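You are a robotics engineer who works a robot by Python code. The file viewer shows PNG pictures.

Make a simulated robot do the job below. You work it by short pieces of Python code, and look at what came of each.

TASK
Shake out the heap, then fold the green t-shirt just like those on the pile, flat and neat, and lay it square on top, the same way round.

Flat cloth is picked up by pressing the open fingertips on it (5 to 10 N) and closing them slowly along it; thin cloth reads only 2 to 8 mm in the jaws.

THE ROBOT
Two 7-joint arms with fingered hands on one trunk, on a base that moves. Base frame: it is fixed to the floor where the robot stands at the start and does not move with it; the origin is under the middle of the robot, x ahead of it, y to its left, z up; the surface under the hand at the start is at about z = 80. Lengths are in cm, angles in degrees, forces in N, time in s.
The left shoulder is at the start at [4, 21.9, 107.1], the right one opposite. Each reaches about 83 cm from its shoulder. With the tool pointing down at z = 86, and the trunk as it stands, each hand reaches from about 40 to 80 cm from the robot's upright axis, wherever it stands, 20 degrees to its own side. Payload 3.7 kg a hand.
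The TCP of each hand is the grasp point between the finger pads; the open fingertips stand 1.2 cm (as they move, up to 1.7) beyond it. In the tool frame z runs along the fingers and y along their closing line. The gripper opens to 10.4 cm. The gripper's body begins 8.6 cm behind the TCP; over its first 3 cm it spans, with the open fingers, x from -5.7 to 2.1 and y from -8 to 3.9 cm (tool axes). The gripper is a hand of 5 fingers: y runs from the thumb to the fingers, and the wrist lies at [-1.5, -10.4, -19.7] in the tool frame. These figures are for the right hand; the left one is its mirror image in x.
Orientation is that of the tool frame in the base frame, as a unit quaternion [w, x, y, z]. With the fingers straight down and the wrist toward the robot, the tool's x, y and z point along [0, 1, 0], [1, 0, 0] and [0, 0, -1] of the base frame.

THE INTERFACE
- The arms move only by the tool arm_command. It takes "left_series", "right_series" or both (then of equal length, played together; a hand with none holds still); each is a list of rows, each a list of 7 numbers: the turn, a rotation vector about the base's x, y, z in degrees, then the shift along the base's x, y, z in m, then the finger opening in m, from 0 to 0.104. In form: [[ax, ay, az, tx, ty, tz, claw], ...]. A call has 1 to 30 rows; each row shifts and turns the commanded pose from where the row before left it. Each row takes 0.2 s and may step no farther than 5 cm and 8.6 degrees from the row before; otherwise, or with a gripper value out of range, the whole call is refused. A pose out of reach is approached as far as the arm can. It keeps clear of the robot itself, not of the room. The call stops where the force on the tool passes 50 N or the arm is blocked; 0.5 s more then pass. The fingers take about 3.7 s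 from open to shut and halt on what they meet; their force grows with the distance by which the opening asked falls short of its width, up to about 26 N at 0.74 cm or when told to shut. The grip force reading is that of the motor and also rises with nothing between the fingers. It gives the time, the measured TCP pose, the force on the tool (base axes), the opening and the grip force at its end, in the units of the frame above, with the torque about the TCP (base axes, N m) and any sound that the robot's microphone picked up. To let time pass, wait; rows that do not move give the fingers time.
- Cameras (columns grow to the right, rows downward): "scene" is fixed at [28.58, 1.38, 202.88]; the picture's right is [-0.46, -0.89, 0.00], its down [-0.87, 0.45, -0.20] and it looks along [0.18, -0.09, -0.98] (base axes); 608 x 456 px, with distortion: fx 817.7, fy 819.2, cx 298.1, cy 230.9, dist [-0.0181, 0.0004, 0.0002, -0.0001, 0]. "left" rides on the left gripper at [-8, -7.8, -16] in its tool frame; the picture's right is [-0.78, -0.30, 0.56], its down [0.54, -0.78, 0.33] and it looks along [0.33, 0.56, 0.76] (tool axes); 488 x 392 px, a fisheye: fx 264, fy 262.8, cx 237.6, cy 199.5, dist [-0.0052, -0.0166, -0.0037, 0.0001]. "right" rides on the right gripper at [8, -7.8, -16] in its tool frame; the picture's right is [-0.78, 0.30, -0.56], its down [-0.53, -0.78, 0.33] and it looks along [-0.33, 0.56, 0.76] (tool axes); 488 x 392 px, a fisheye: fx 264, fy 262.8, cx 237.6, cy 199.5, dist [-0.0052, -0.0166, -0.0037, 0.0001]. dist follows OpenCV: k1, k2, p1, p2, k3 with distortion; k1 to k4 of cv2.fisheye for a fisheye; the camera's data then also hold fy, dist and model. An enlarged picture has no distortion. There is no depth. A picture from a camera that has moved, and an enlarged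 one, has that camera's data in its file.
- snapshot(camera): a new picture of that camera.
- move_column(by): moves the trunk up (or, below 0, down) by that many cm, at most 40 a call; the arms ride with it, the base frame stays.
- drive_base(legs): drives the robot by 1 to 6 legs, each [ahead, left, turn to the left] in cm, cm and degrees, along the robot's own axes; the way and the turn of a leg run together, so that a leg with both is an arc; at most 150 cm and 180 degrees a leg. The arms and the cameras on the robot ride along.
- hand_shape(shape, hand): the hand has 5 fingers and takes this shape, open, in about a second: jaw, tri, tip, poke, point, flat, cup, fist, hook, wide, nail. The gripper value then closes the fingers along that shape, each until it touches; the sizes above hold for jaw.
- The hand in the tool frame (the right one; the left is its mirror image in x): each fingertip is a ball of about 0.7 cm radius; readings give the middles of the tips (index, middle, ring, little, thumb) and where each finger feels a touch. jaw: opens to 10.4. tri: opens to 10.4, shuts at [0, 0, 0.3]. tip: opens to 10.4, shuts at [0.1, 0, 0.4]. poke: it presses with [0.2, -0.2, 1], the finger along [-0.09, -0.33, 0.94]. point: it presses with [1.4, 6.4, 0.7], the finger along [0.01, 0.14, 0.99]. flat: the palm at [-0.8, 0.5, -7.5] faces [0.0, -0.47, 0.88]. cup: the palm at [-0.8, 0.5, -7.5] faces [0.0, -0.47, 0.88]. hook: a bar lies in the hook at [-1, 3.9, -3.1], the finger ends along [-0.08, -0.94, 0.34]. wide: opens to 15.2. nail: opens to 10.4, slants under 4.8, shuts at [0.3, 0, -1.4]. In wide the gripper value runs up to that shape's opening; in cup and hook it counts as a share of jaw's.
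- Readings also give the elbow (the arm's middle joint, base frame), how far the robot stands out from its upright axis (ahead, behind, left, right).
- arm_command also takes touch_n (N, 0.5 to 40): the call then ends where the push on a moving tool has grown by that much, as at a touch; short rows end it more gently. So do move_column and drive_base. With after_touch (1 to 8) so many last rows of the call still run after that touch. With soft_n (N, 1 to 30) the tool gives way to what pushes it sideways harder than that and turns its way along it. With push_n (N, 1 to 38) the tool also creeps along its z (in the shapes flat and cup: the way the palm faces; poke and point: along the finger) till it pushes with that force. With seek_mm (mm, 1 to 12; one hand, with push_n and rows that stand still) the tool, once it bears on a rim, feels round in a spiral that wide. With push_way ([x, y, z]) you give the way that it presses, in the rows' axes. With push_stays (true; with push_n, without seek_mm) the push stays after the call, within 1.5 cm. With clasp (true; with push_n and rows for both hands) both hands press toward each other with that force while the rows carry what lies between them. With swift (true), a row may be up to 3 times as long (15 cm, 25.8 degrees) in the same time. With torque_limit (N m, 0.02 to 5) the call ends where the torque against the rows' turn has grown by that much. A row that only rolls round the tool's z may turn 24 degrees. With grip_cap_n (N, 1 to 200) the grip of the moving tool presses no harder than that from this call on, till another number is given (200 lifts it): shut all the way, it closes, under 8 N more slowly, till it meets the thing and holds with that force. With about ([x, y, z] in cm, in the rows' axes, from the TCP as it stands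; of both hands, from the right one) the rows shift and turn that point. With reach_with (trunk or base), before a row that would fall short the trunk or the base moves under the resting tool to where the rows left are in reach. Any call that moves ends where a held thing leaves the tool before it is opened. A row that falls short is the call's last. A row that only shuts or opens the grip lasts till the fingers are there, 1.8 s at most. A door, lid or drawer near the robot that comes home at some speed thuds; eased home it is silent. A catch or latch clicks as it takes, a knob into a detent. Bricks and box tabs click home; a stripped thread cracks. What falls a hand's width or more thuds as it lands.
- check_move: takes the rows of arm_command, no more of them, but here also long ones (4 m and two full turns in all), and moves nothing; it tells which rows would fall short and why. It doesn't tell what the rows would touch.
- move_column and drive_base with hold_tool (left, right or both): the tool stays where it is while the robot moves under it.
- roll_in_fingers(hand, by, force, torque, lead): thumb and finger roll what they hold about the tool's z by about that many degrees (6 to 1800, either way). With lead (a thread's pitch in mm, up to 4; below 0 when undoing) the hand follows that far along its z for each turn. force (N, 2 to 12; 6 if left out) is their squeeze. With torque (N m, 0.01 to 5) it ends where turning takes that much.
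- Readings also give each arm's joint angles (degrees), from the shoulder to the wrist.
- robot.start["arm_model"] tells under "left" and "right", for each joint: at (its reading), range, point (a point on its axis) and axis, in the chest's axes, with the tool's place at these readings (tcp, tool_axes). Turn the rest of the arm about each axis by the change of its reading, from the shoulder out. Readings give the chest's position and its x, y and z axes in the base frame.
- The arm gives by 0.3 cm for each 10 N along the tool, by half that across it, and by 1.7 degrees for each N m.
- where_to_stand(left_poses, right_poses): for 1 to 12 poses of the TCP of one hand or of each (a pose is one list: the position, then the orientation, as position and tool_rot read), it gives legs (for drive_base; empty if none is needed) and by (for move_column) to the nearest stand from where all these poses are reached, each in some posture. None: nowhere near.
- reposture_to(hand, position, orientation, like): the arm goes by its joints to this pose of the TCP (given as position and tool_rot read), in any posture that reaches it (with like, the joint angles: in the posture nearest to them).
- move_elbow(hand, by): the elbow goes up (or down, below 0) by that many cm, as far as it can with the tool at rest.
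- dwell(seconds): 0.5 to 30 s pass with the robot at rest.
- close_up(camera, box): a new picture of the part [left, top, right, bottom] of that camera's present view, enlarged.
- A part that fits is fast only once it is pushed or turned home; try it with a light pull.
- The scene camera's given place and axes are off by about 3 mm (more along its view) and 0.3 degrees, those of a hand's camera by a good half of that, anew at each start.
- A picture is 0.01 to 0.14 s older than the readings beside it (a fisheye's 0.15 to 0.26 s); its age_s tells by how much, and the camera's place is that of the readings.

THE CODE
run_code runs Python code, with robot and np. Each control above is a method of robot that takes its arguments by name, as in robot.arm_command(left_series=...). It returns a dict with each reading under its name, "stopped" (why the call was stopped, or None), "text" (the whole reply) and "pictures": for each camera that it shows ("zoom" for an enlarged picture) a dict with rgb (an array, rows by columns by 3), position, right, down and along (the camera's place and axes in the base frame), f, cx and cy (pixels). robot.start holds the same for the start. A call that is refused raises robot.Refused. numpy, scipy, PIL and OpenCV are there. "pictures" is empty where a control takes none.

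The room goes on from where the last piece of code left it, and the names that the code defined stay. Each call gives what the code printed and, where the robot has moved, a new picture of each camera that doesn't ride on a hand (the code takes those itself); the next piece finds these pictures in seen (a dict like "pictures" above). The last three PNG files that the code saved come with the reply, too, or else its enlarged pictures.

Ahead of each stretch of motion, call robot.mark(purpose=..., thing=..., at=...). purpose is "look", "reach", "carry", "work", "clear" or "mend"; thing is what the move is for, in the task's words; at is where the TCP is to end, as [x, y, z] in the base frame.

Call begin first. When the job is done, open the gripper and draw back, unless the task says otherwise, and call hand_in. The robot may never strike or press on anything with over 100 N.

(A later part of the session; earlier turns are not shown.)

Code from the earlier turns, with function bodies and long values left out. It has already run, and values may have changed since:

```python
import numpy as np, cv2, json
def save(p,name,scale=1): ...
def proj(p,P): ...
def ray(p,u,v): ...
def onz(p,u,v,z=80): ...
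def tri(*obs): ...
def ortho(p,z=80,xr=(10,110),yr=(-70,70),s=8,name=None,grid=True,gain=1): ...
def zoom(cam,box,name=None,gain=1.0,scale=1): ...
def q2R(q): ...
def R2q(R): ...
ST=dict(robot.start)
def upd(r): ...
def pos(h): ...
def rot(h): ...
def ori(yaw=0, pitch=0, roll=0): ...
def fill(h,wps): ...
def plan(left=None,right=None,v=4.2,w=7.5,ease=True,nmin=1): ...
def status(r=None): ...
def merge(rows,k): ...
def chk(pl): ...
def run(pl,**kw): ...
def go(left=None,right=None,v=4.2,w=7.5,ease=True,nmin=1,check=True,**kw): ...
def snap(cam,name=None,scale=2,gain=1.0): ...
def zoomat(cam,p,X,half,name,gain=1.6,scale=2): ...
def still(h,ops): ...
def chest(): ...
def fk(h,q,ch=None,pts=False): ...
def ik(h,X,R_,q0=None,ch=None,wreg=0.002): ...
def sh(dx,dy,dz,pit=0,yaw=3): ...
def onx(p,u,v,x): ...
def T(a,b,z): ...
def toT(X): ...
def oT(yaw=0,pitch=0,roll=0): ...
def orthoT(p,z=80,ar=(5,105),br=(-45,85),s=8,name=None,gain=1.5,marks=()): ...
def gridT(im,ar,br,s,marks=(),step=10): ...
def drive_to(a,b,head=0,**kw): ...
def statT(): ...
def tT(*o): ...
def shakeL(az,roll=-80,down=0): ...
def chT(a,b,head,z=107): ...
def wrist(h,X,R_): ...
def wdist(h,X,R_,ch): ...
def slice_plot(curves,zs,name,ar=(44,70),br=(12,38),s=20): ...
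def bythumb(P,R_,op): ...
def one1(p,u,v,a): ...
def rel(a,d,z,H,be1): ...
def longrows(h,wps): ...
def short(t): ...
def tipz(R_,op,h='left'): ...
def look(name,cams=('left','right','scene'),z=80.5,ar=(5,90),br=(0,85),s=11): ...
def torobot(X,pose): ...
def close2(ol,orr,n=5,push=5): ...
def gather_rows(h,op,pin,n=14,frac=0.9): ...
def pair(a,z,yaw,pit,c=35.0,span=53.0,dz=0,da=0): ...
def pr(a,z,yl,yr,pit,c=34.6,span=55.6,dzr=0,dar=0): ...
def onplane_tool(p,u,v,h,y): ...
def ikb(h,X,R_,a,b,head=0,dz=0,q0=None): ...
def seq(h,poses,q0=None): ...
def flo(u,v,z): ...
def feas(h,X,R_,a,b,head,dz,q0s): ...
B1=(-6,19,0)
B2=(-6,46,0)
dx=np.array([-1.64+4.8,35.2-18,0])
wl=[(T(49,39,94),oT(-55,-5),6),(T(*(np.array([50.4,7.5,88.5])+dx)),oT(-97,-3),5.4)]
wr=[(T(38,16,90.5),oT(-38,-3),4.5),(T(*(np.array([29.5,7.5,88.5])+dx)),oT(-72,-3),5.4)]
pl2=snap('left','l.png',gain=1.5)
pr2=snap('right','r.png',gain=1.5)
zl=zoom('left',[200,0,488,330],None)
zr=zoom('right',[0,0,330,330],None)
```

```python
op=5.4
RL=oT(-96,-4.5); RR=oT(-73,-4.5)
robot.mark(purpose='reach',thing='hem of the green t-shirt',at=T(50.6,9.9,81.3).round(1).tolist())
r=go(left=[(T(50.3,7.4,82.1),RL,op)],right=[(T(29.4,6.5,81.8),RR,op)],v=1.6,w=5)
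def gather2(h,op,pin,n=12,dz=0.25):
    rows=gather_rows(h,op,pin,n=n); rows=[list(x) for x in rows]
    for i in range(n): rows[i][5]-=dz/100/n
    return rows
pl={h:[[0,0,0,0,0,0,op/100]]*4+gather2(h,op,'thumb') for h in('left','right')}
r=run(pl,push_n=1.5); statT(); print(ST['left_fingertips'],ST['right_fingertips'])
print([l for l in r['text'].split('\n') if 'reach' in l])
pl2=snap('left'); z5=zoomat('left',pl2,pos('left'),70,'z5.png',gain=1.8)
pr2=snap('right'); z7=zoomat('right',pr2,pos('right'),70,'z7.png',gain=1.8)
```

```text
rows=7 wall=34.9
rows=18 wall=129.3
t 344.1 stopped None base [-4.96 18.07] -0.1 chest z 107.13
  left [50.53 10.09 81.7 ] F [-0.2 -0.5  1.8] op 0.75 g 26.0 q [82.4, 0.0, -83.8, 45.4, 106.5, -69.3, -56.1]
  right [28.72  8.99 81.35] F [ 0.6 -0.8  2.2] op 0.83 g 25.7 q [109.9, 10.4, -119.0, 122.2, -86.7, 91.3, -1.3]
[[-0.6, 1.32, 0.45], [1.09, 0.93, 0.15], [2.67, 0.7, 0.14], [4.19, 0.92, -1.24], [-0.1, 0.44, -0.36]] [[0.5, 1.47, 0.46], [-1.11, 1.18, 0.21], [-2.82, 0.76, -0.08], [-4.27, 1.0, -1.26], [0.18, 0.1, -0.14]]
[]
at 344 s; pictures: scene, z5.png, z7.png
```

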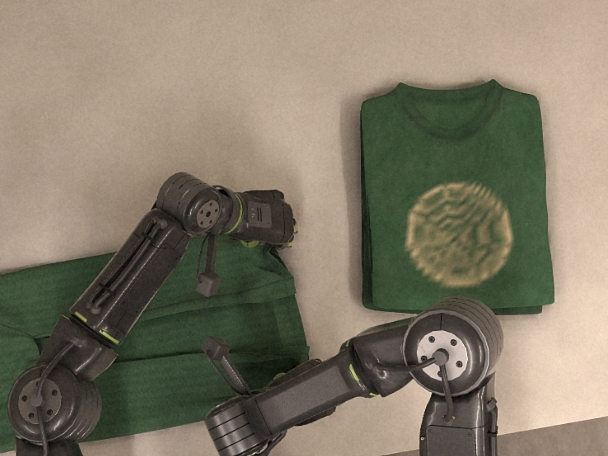

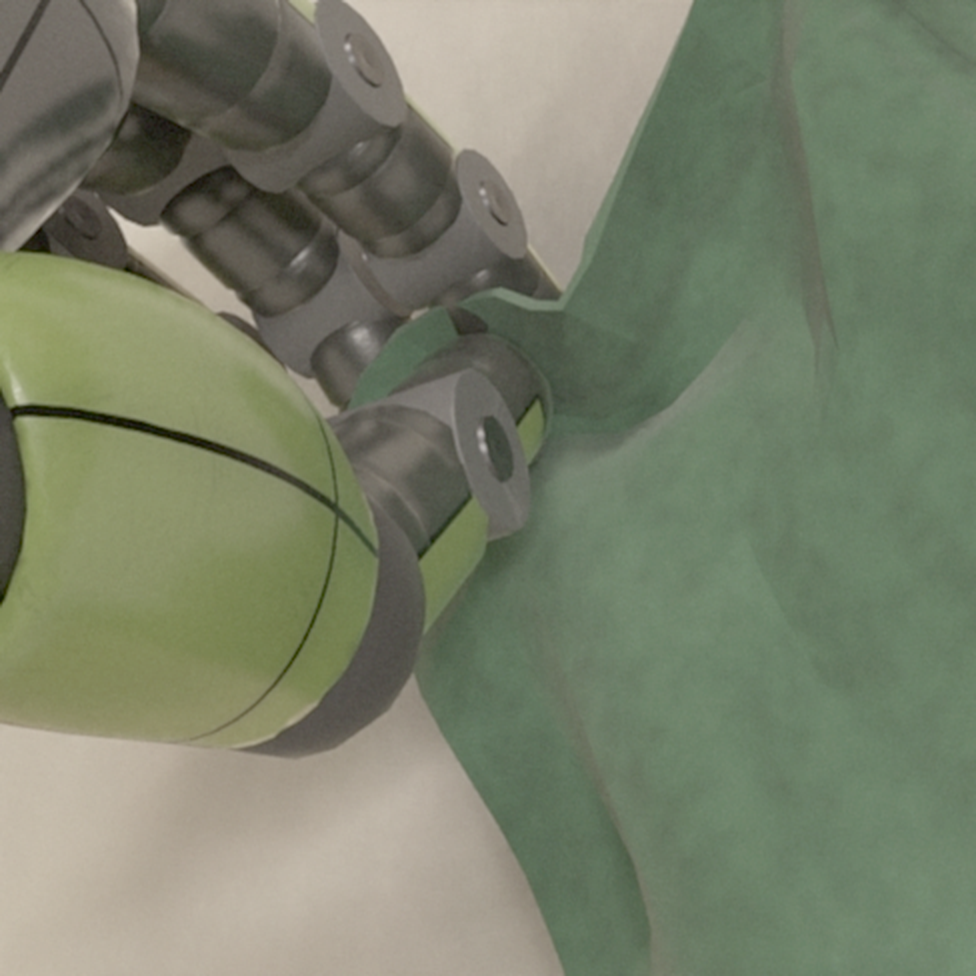

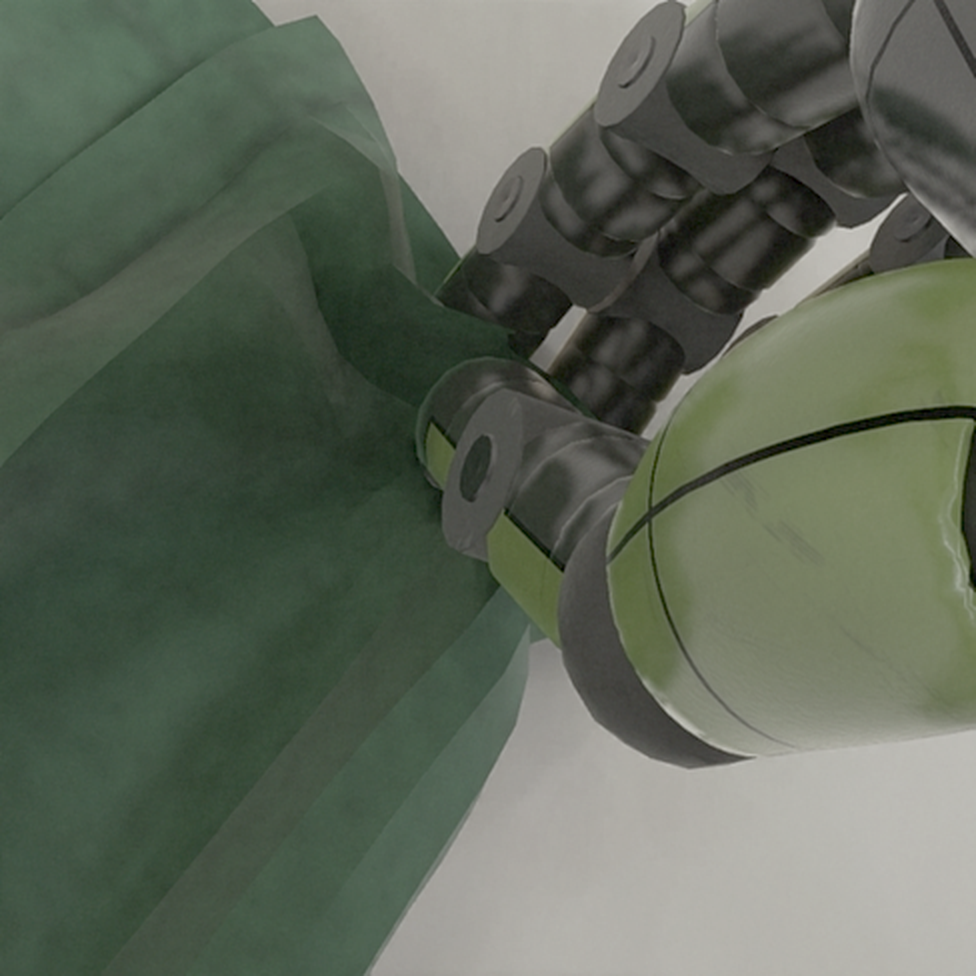

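```python
robot.mark(purpose='work',thing='hem of the green t-shirt',at=T(50.4,9,105).round(1).tolist())
r=go(left=[(T(50.5,9.6,86.7),RL,0)],right=[(T(28.7,8.5,86.4),RR,0)],v=1.2,w=4)
statT(); print(ST['left_fingertips'],ST['right_fingertips'])
pl2=snap('left','l.png',gain=1.5); pr2=snap('right','r.png',gain=1.5)
z7=zoomat('right',pr2,pos('right'),70,'z7.png',gain=2.0)
```

```text
rows=7 wall=59.8
t 345.9 stopped None base [-4.97 18.07] -0.1 chest z 107.13
  left [50.5   9.51 86.66] F [-0.3  0.  -0.3] op 0.6 g 26.2 q [86.7, -0.7, -81.3, 45.5, 106.9, -73.4, -53.4]
  right [28.68  8.48 86.34] F [ 0.   0.  -0.4] op 0.57 g 26.5 q [115.6, 13.8, -113.9, 123.5, -80.1, 95.2, -5.4]
[[-0.29, 1.32, 0.4], [1.09, 0.77, 0.16], [2.65, 0.61, -0.05], [4.27, 0.83, -1.14], [0.02, 0.51, -0.35]] [[0.48, 1.28, 0.45], [-1.1, 0.96, 0.31], [-2.81, 0.57, -0.04], [-4.32, 0.78, -1.17], [0.02, 0.18, -0.18]]
at 346 s; pictures: scene, l.png, r.png, z7.png
```

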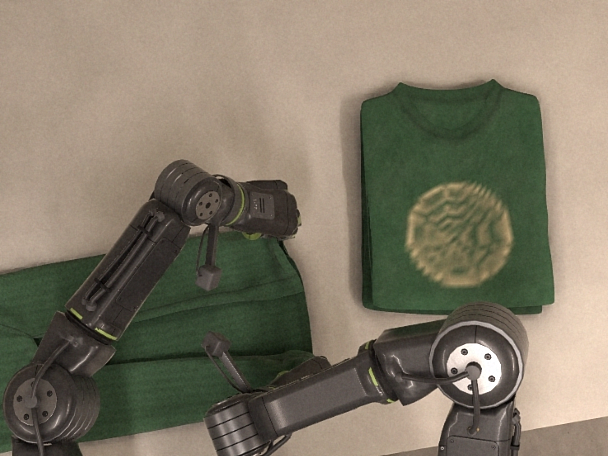

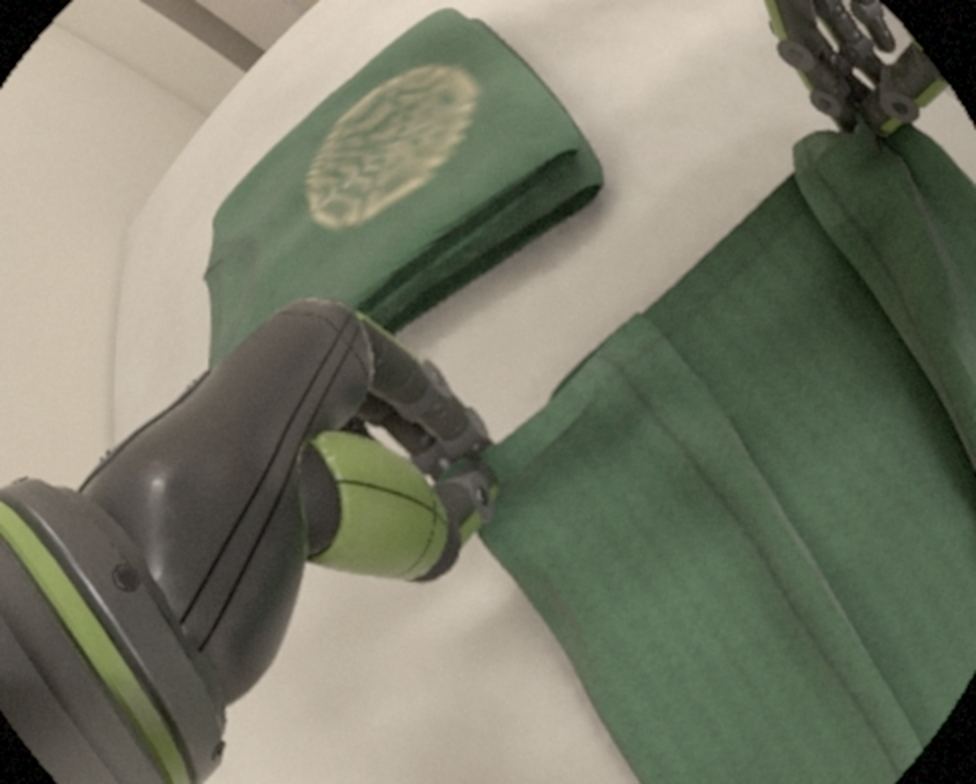

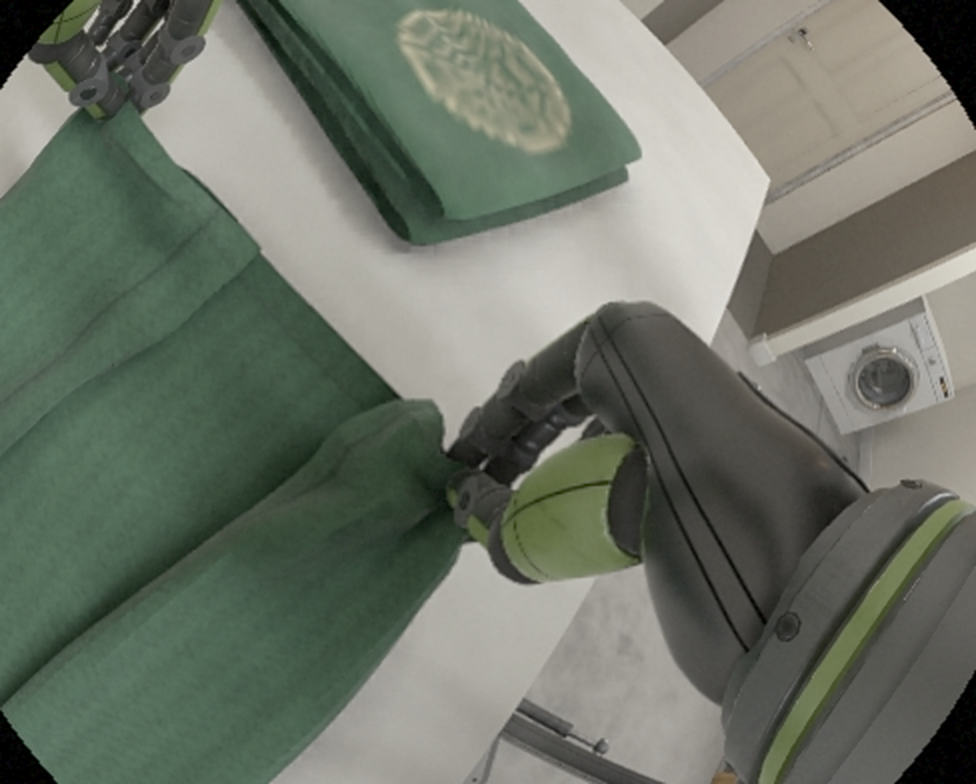

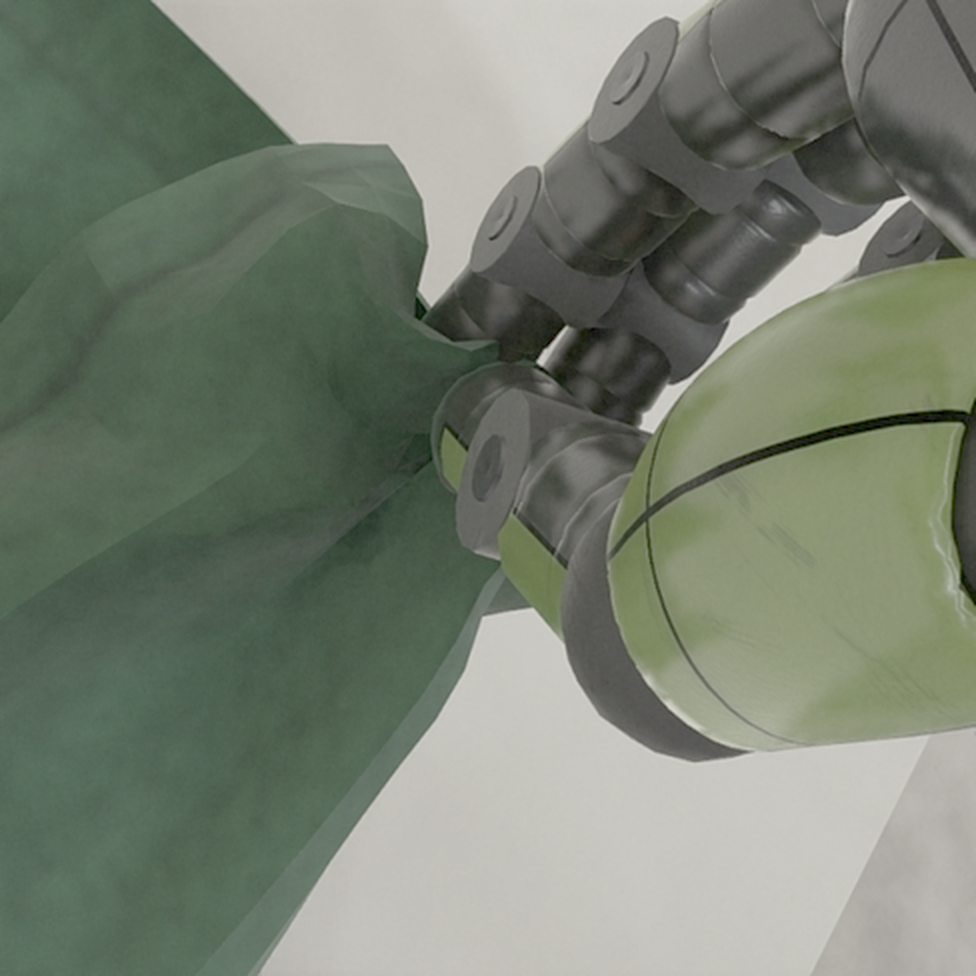

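```python
z5=zoomat('left',pl2,T(30,7,83.5),55,'z5.png',gain=2.2)
z7=zoomat('right',pr2,T(49,7,83.5),55,'z7.png',gain=2.0)
print(tT((pl2,640,313),(pr2,261,248)))
for z in (80.3,82,84): print(z,toT(onz(pr2,330/2,320/2,z)).round(1), toT(onz(pr2,395/2,395/2,z)).round(1),toT(onz(pl2,795/2,175/2,z)).round(1),toT(onz(pl2,720/2,243/2,z)).round(1))
```

```text
(array([41.79,  5.97, 83.06]), array([0.27, 0.27]))
80.3 [37.6  4.4 80.3] [32.7  4.4 80.3] [30.2  3.9 80.3] [36.1  4.  80.3]
82 [37.4  5.4 82. ] [32.9  5.4 82. ] [31.1  4.8 82. ] [36.6  5.  82. ]
84 [37.1  6.5 84. ] [33.   6.5 84. ] [32.3  6.  84. ] [37.2  6.1 84. ]
at 346 s; pictures: z5.png, z7.png
```

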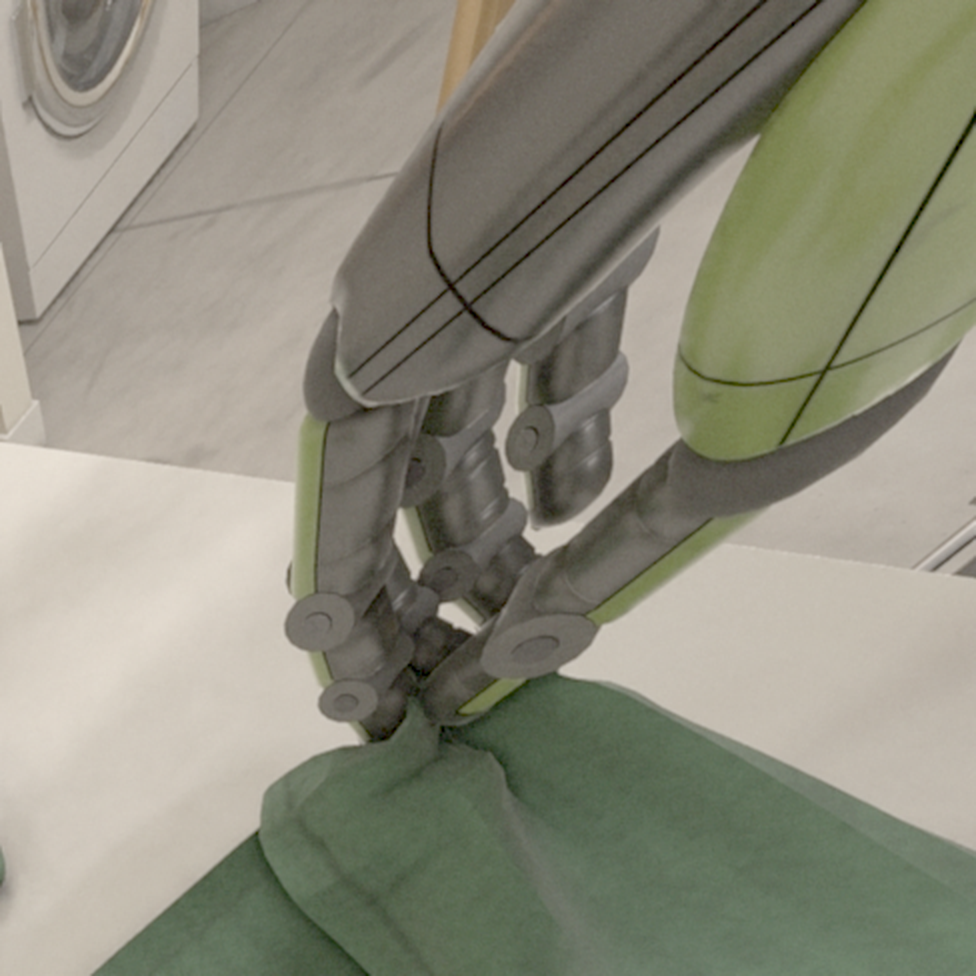

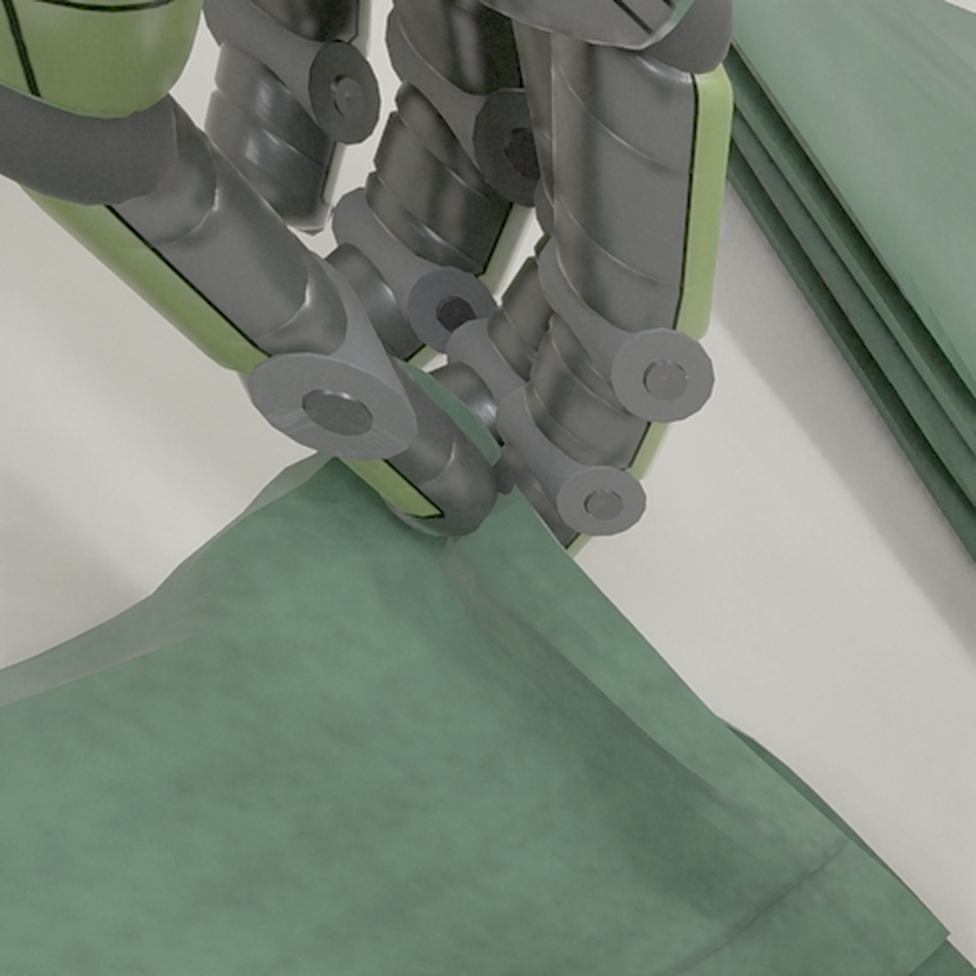

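```python
wl=[(T(50.5,9.6,96),oT(-95,-4),0),(T(50.5,9.6,104.5),oT(-92,-4),0)]
wr=[(T(28.5,9.0,95.8),oT(-75,-4),0),(T(28.4,9.2,104.3),oT(-78,-4),0)]
print(robot.check_move(left_series=longrows('left',wl),right_series=longrows('right',wr))['text'])
```

```text
every row is in reach
left fingertips at the last pose, as now bent (base frame): [[50.3, -7.1, 104.0], [51.8, -7.1, 104.2], [53.4, -7.5, 104.4], [54.7, -8.3, 105.6], [50.9, -6.4, 104.7]]
right fingertips at the last pose, as now bent (base frame): [[30.2, -1.1, 103.7], [28.7, -0.7, 103.9], [27.0, -0.1, 104.2], [25.5, -0.3, 105.4], [29.8, 0.0, 104.4]]
at 346 s; pictures: scene
```

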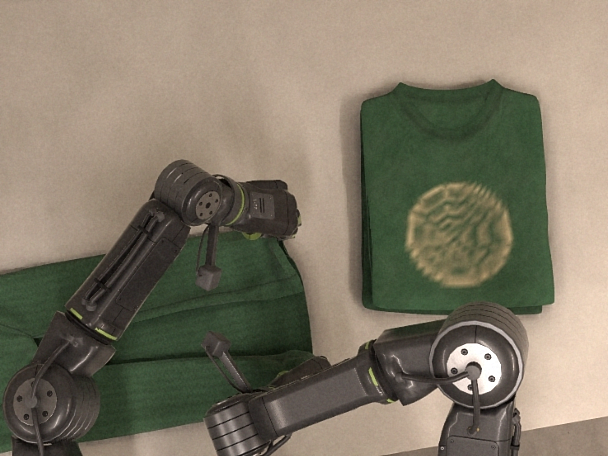

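```python
r=go(left=wl,right=wr,v=2.0,w=4)
statT()
pl2=snap('left','l.png',gain=1.5); pr2=snap('right','r.png',gain=1.5)
ps=snap('scene','s.png')
```

```text
rows=11 wall=78.5
t 348.7 stopped None base [-4.97 18.07] -0.1 chest z 107.16
  left [ 50.58   9.61 104.46] F [-0.4 -0.2  0. ] op 0.59 g 26.4 q [105.8, -6.6, -80.0, 30.1, 117.4, -87.0, -50.1]
  right [ 28.39   9.11 104.21] F [-0.4 -0.2 -0.6] op 0.57 g 26.4 q [145.5, 14.0, -112.0, 111.4, -52.7, 101.8, -23.8]
at 349 s; pictures: scene, l.png, r.png, s.png
```

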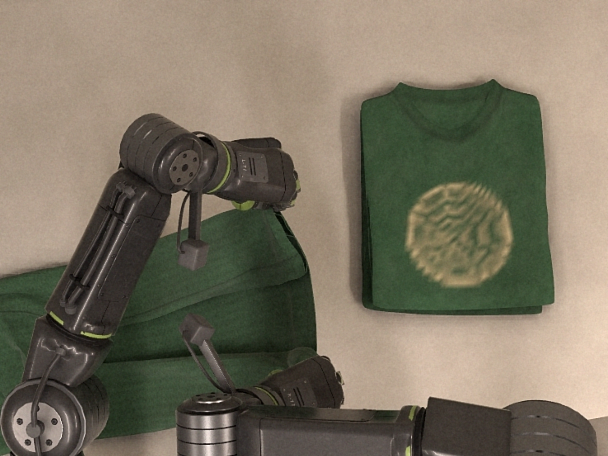

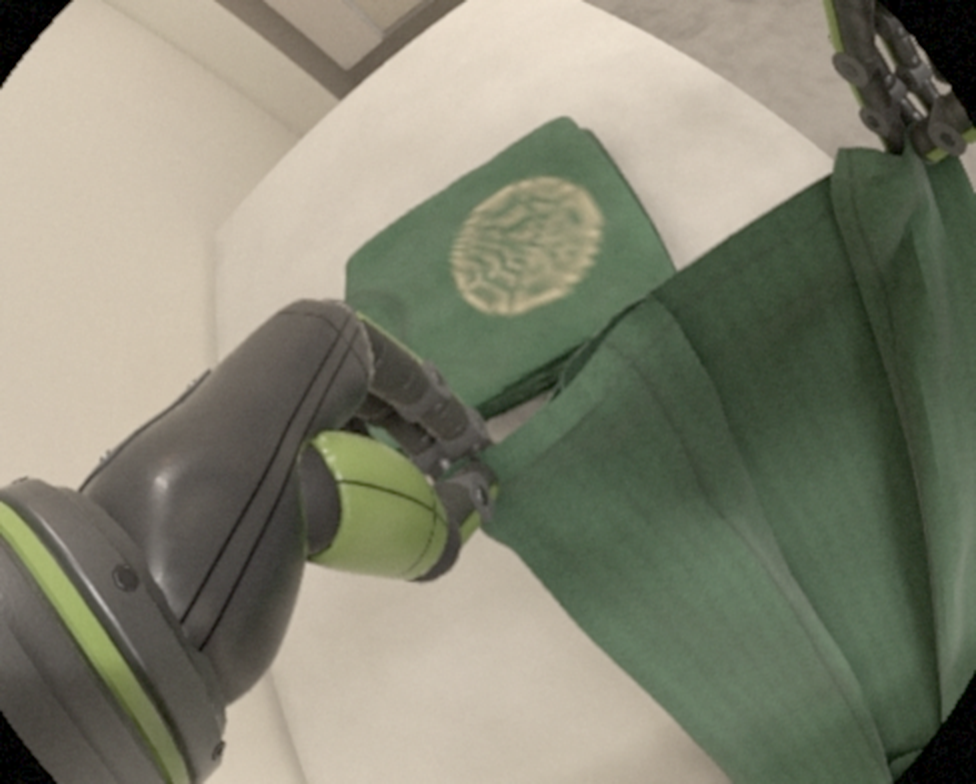

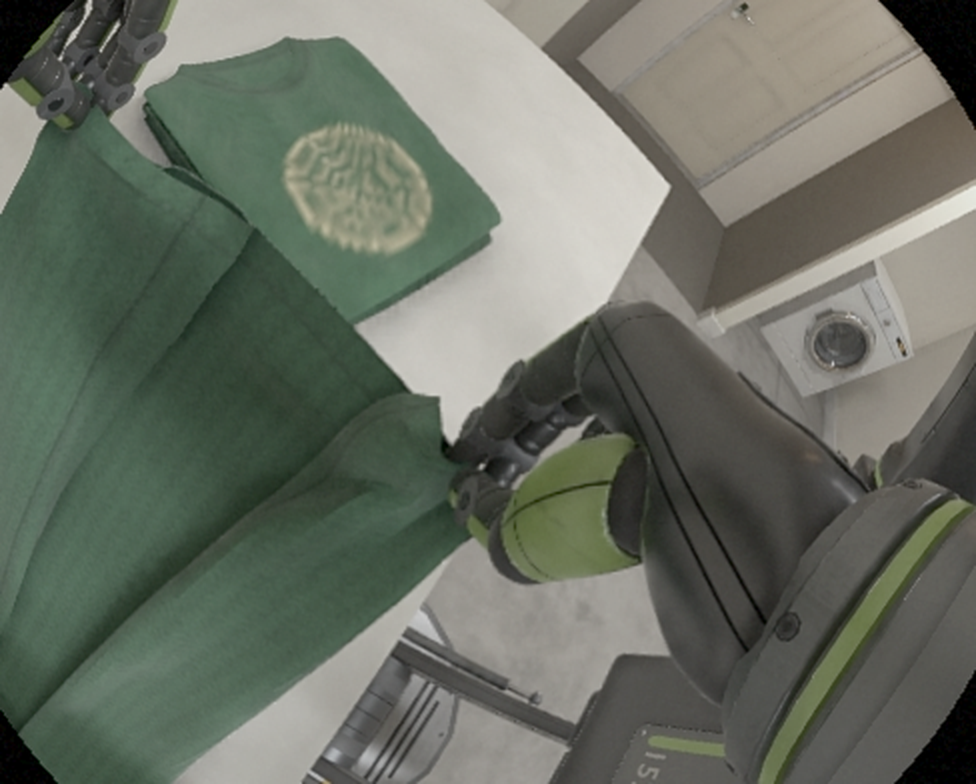

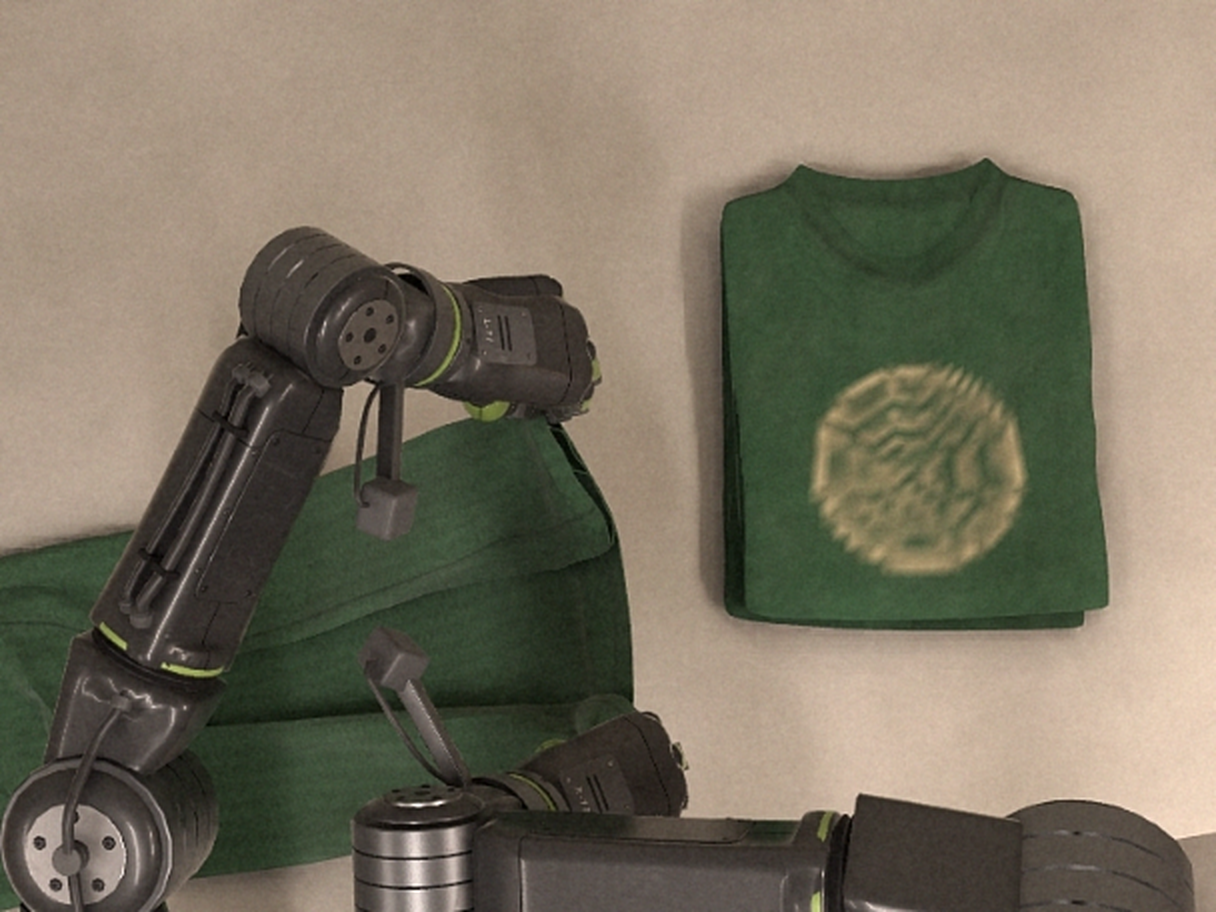

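```python
robot.mark(purpose='work',thing='hem of the green t-shirt',at=T(49,39.5,104.4).round(1).tolist())
r=drive_to(-6.2,48,0)
statT(); print([l for l in r['text'].split('\n') if 'cut' in l or 'bump' in l or 'sound' in l])
pl2=snap('left','l.png',gain=1.5); pr2=snap('right','r.png',gain=1.5)
ps=snap('scene','s.png')
```

```text
wall 77
t 351.8 stopped None base [-6.24 47.6 ] -0.3 chest z 107.17
  left [ 49.32  39.13 104.47] F [-0.2  0.1  0. ] op 0.59 g 25.6 q [105.8, -5.7, -80.0, 32.0, 117.2, -86.1, -49.0]
  right [ 27.15  38.64 104.21] F [ 0.1 -0.2 -0.6] op 0.57 g 25.8 q [145.5, 14.0, -111.9, 111.4, -52.7, 101.9, -23.8]
[]
at 352 s; pictures: scene, l.png, r.png, s.png
```

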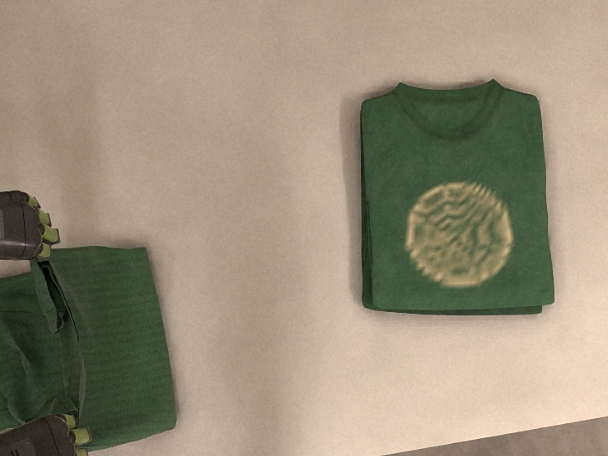

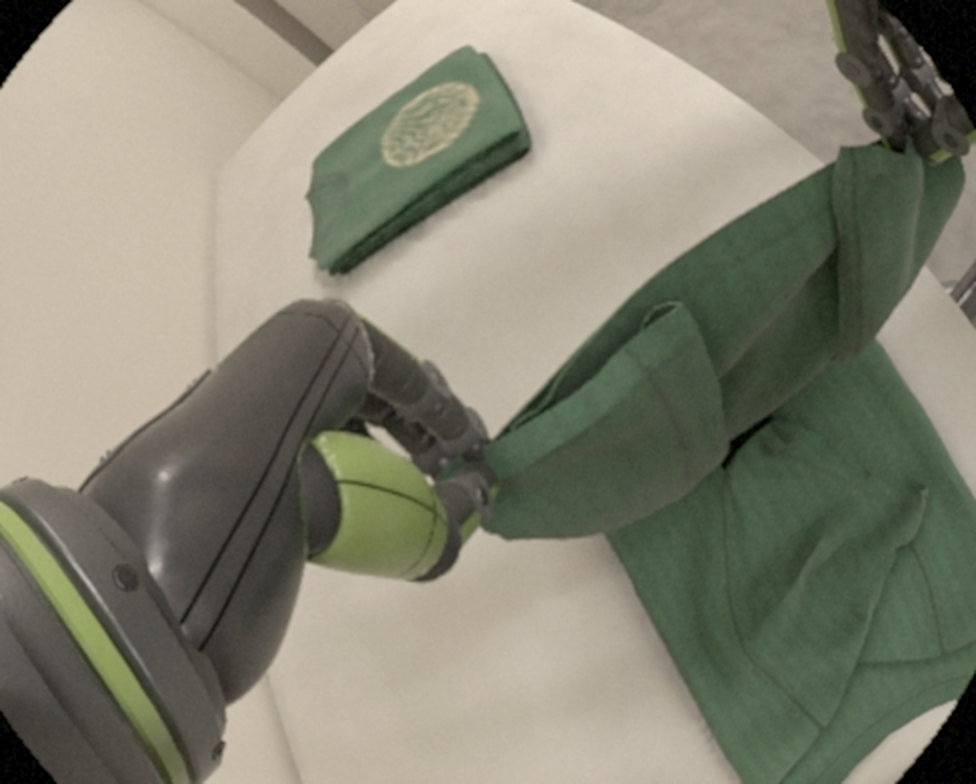

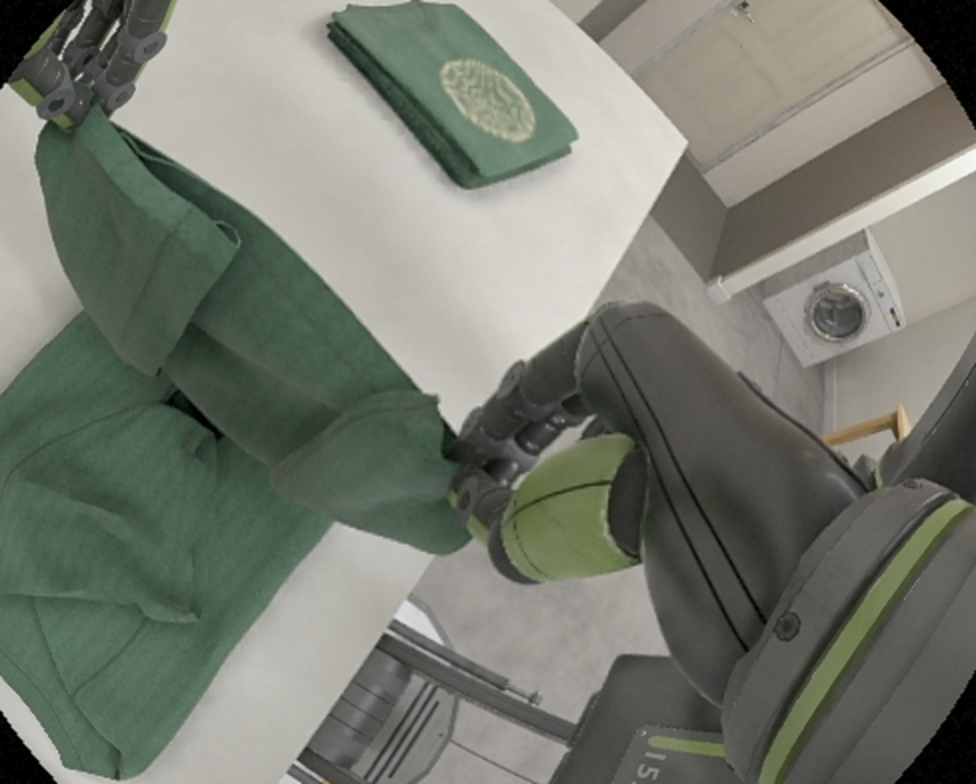

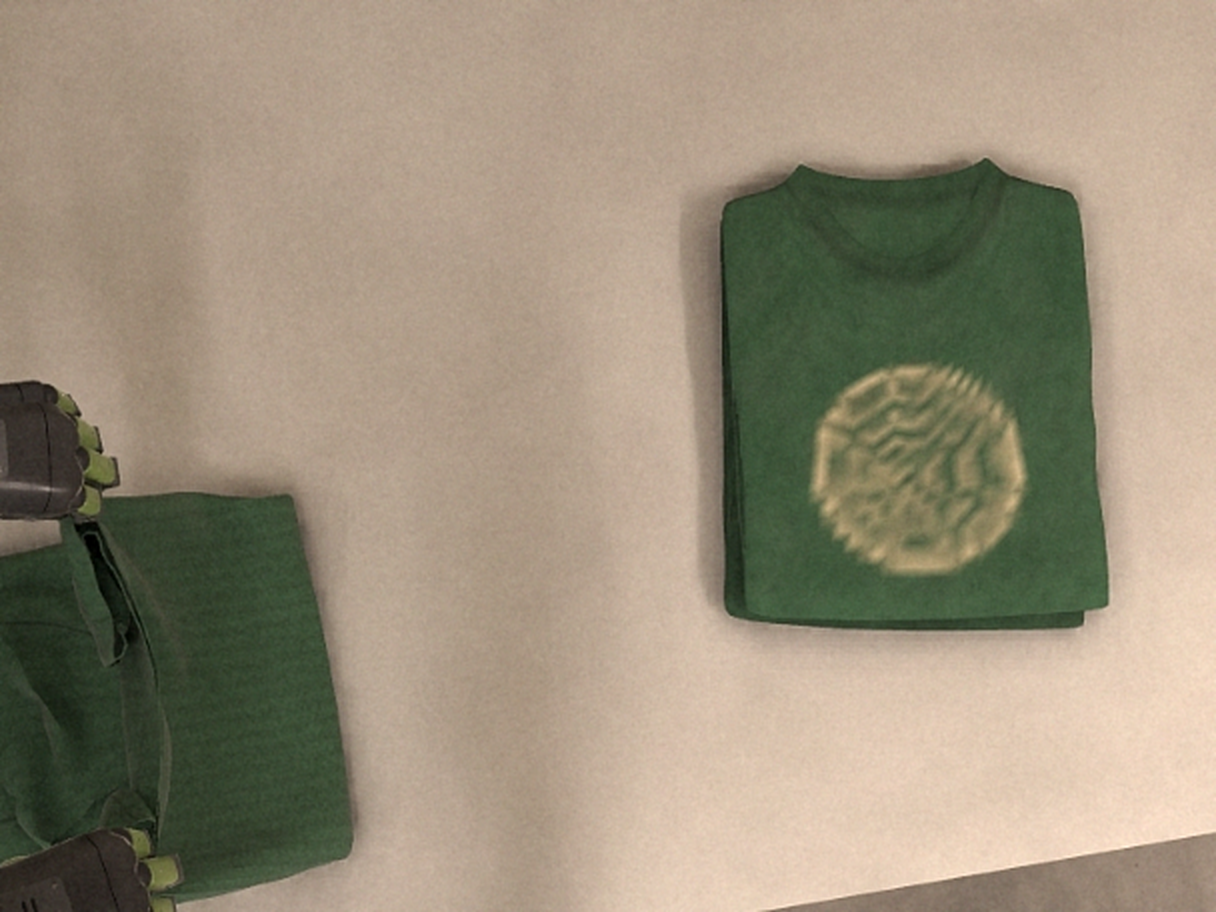

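```python
orthoT(ps,z=82,ar=(15,65),br=(15,70),s=14,name='o.png',gain=1.8);
orthoT(pl2,z=81.3,ar=(15,65),br=(15,70),s=14,name='o2.png',gain=1.8);
orthoT(pr2,z=81.3,ar=(15,65),br=(15,70),s=14,name='o3.png',gain=1.8);
```

```text
at 352 s; pictures: o.png, o2.png, o3.png
```

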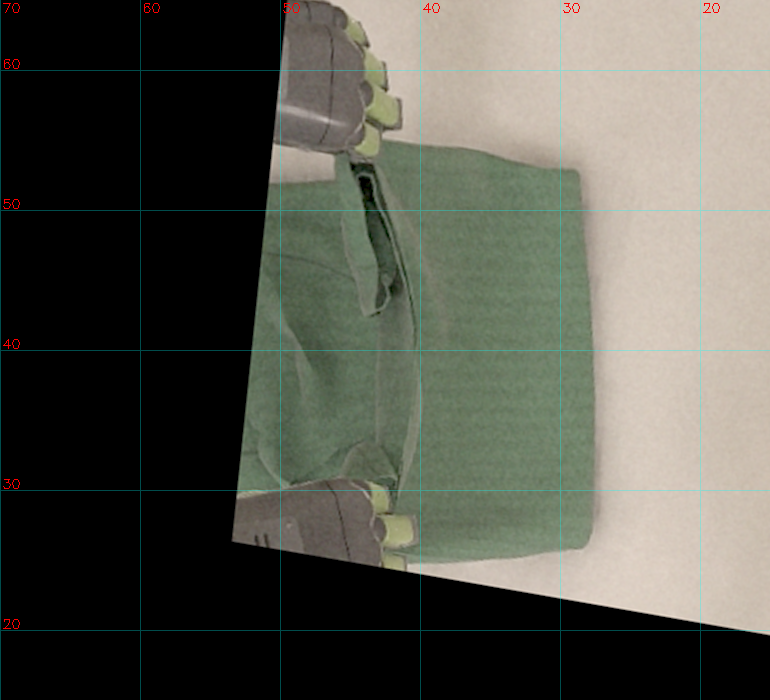

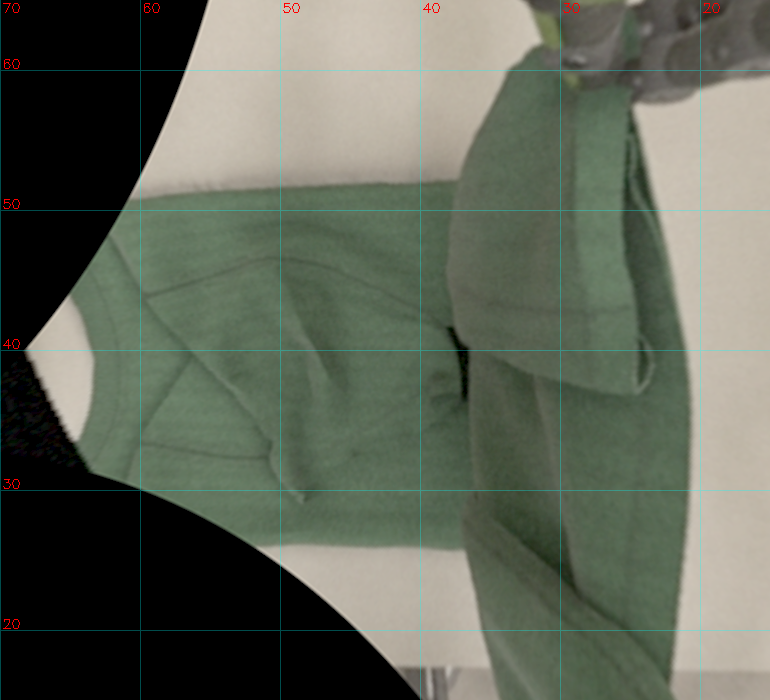

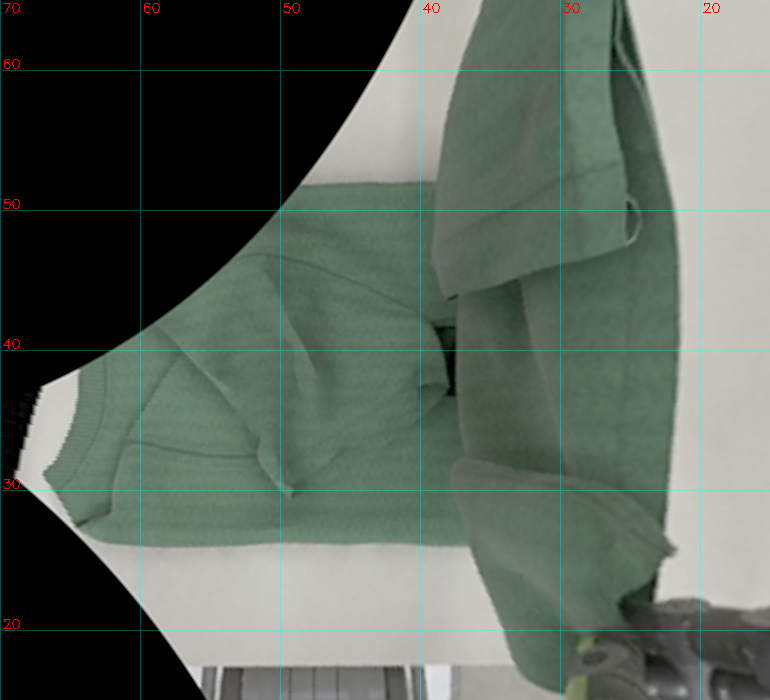

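```python
robot.mark(purpose='work',thing='hem of the green t-shirt',at=T(47.6,44,104.4).round(1).tolist())
r=drive_to(-8,52.8,0)
statT(); print([l for l in r['text'].split('\n') if 'cut' in l or 'bump' in l or 'sound' in l])
wl=[(T(49.3,50.5,98),oT(-90,-3),0),(T(49.9,56.5,91),oT(-88,-1),0),(T(49.9,60,86),oT(-88,0),0)]
wr=[(T(27.1,50.2,97.8),oT(-76,-3),0),(T(27.7,56.3,90.8),oT(-74,-1),0),(T(27.7,59.8,85.8),oT(-73,0),0)]
print(robot.check_move(left_series=longrows('left',wl),right_series=longrows('right',wr))['text'])
```

```text
wall 45
t 353.9 stopped None base [-8.16 53.03] 0.3 chest z 107.17
  left [ 47.53  44.74 104.51] F [-0.2  0.3  0.2] op 0.59 g 26.4 q [105.8, -5.7, -80.0, 32.0, 117.2, -86.1, -49.0]
  right [ 25.33  44.18 104.24] F [-0.3 -0.6 -0.4] op 0.57 g 26.2 q [145.5, 14.0, -111.9, 111.4, -52.7, 101.9, -23.8]
[]
every row is in reach
left fingertips at the last pose, as now bent (base frame): [[64.9, 41.0, 85.6], [66.4, 41.1, 85.8], [68.0, 40.8, 86.0], [69.4, 40.2, 87.2], [65.5, 41.7, 86.3]]
right fingertips at the last pose, as now bent (base frame): [[44.8, 47.3, 85.3], [43.3, 47.7, 85.4], [41.6, 48.1, 85.7], [40.1, 47.9, 86.9], [44.4, 48.4, 85.9]]
at 354 s; pictures: scene
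```

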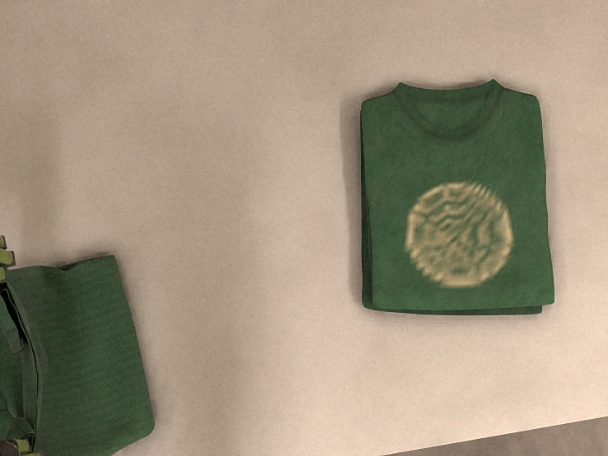

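```python
ps=snap('scene'); orthoT(ps,z=82,ar=(15,65),br=(15,70),s=14,name='o.png',gain=1.8);
pl2=snap('left','l.png',gain=1.5); pr2=snap('right')
orthoT(pl2,z=81.3,ar=(15,65),br=(20,75),s=14,name='o2.png',gain=1.8);
```

```text
at 355 s; pictures: o.png, l.png, o2.png
```

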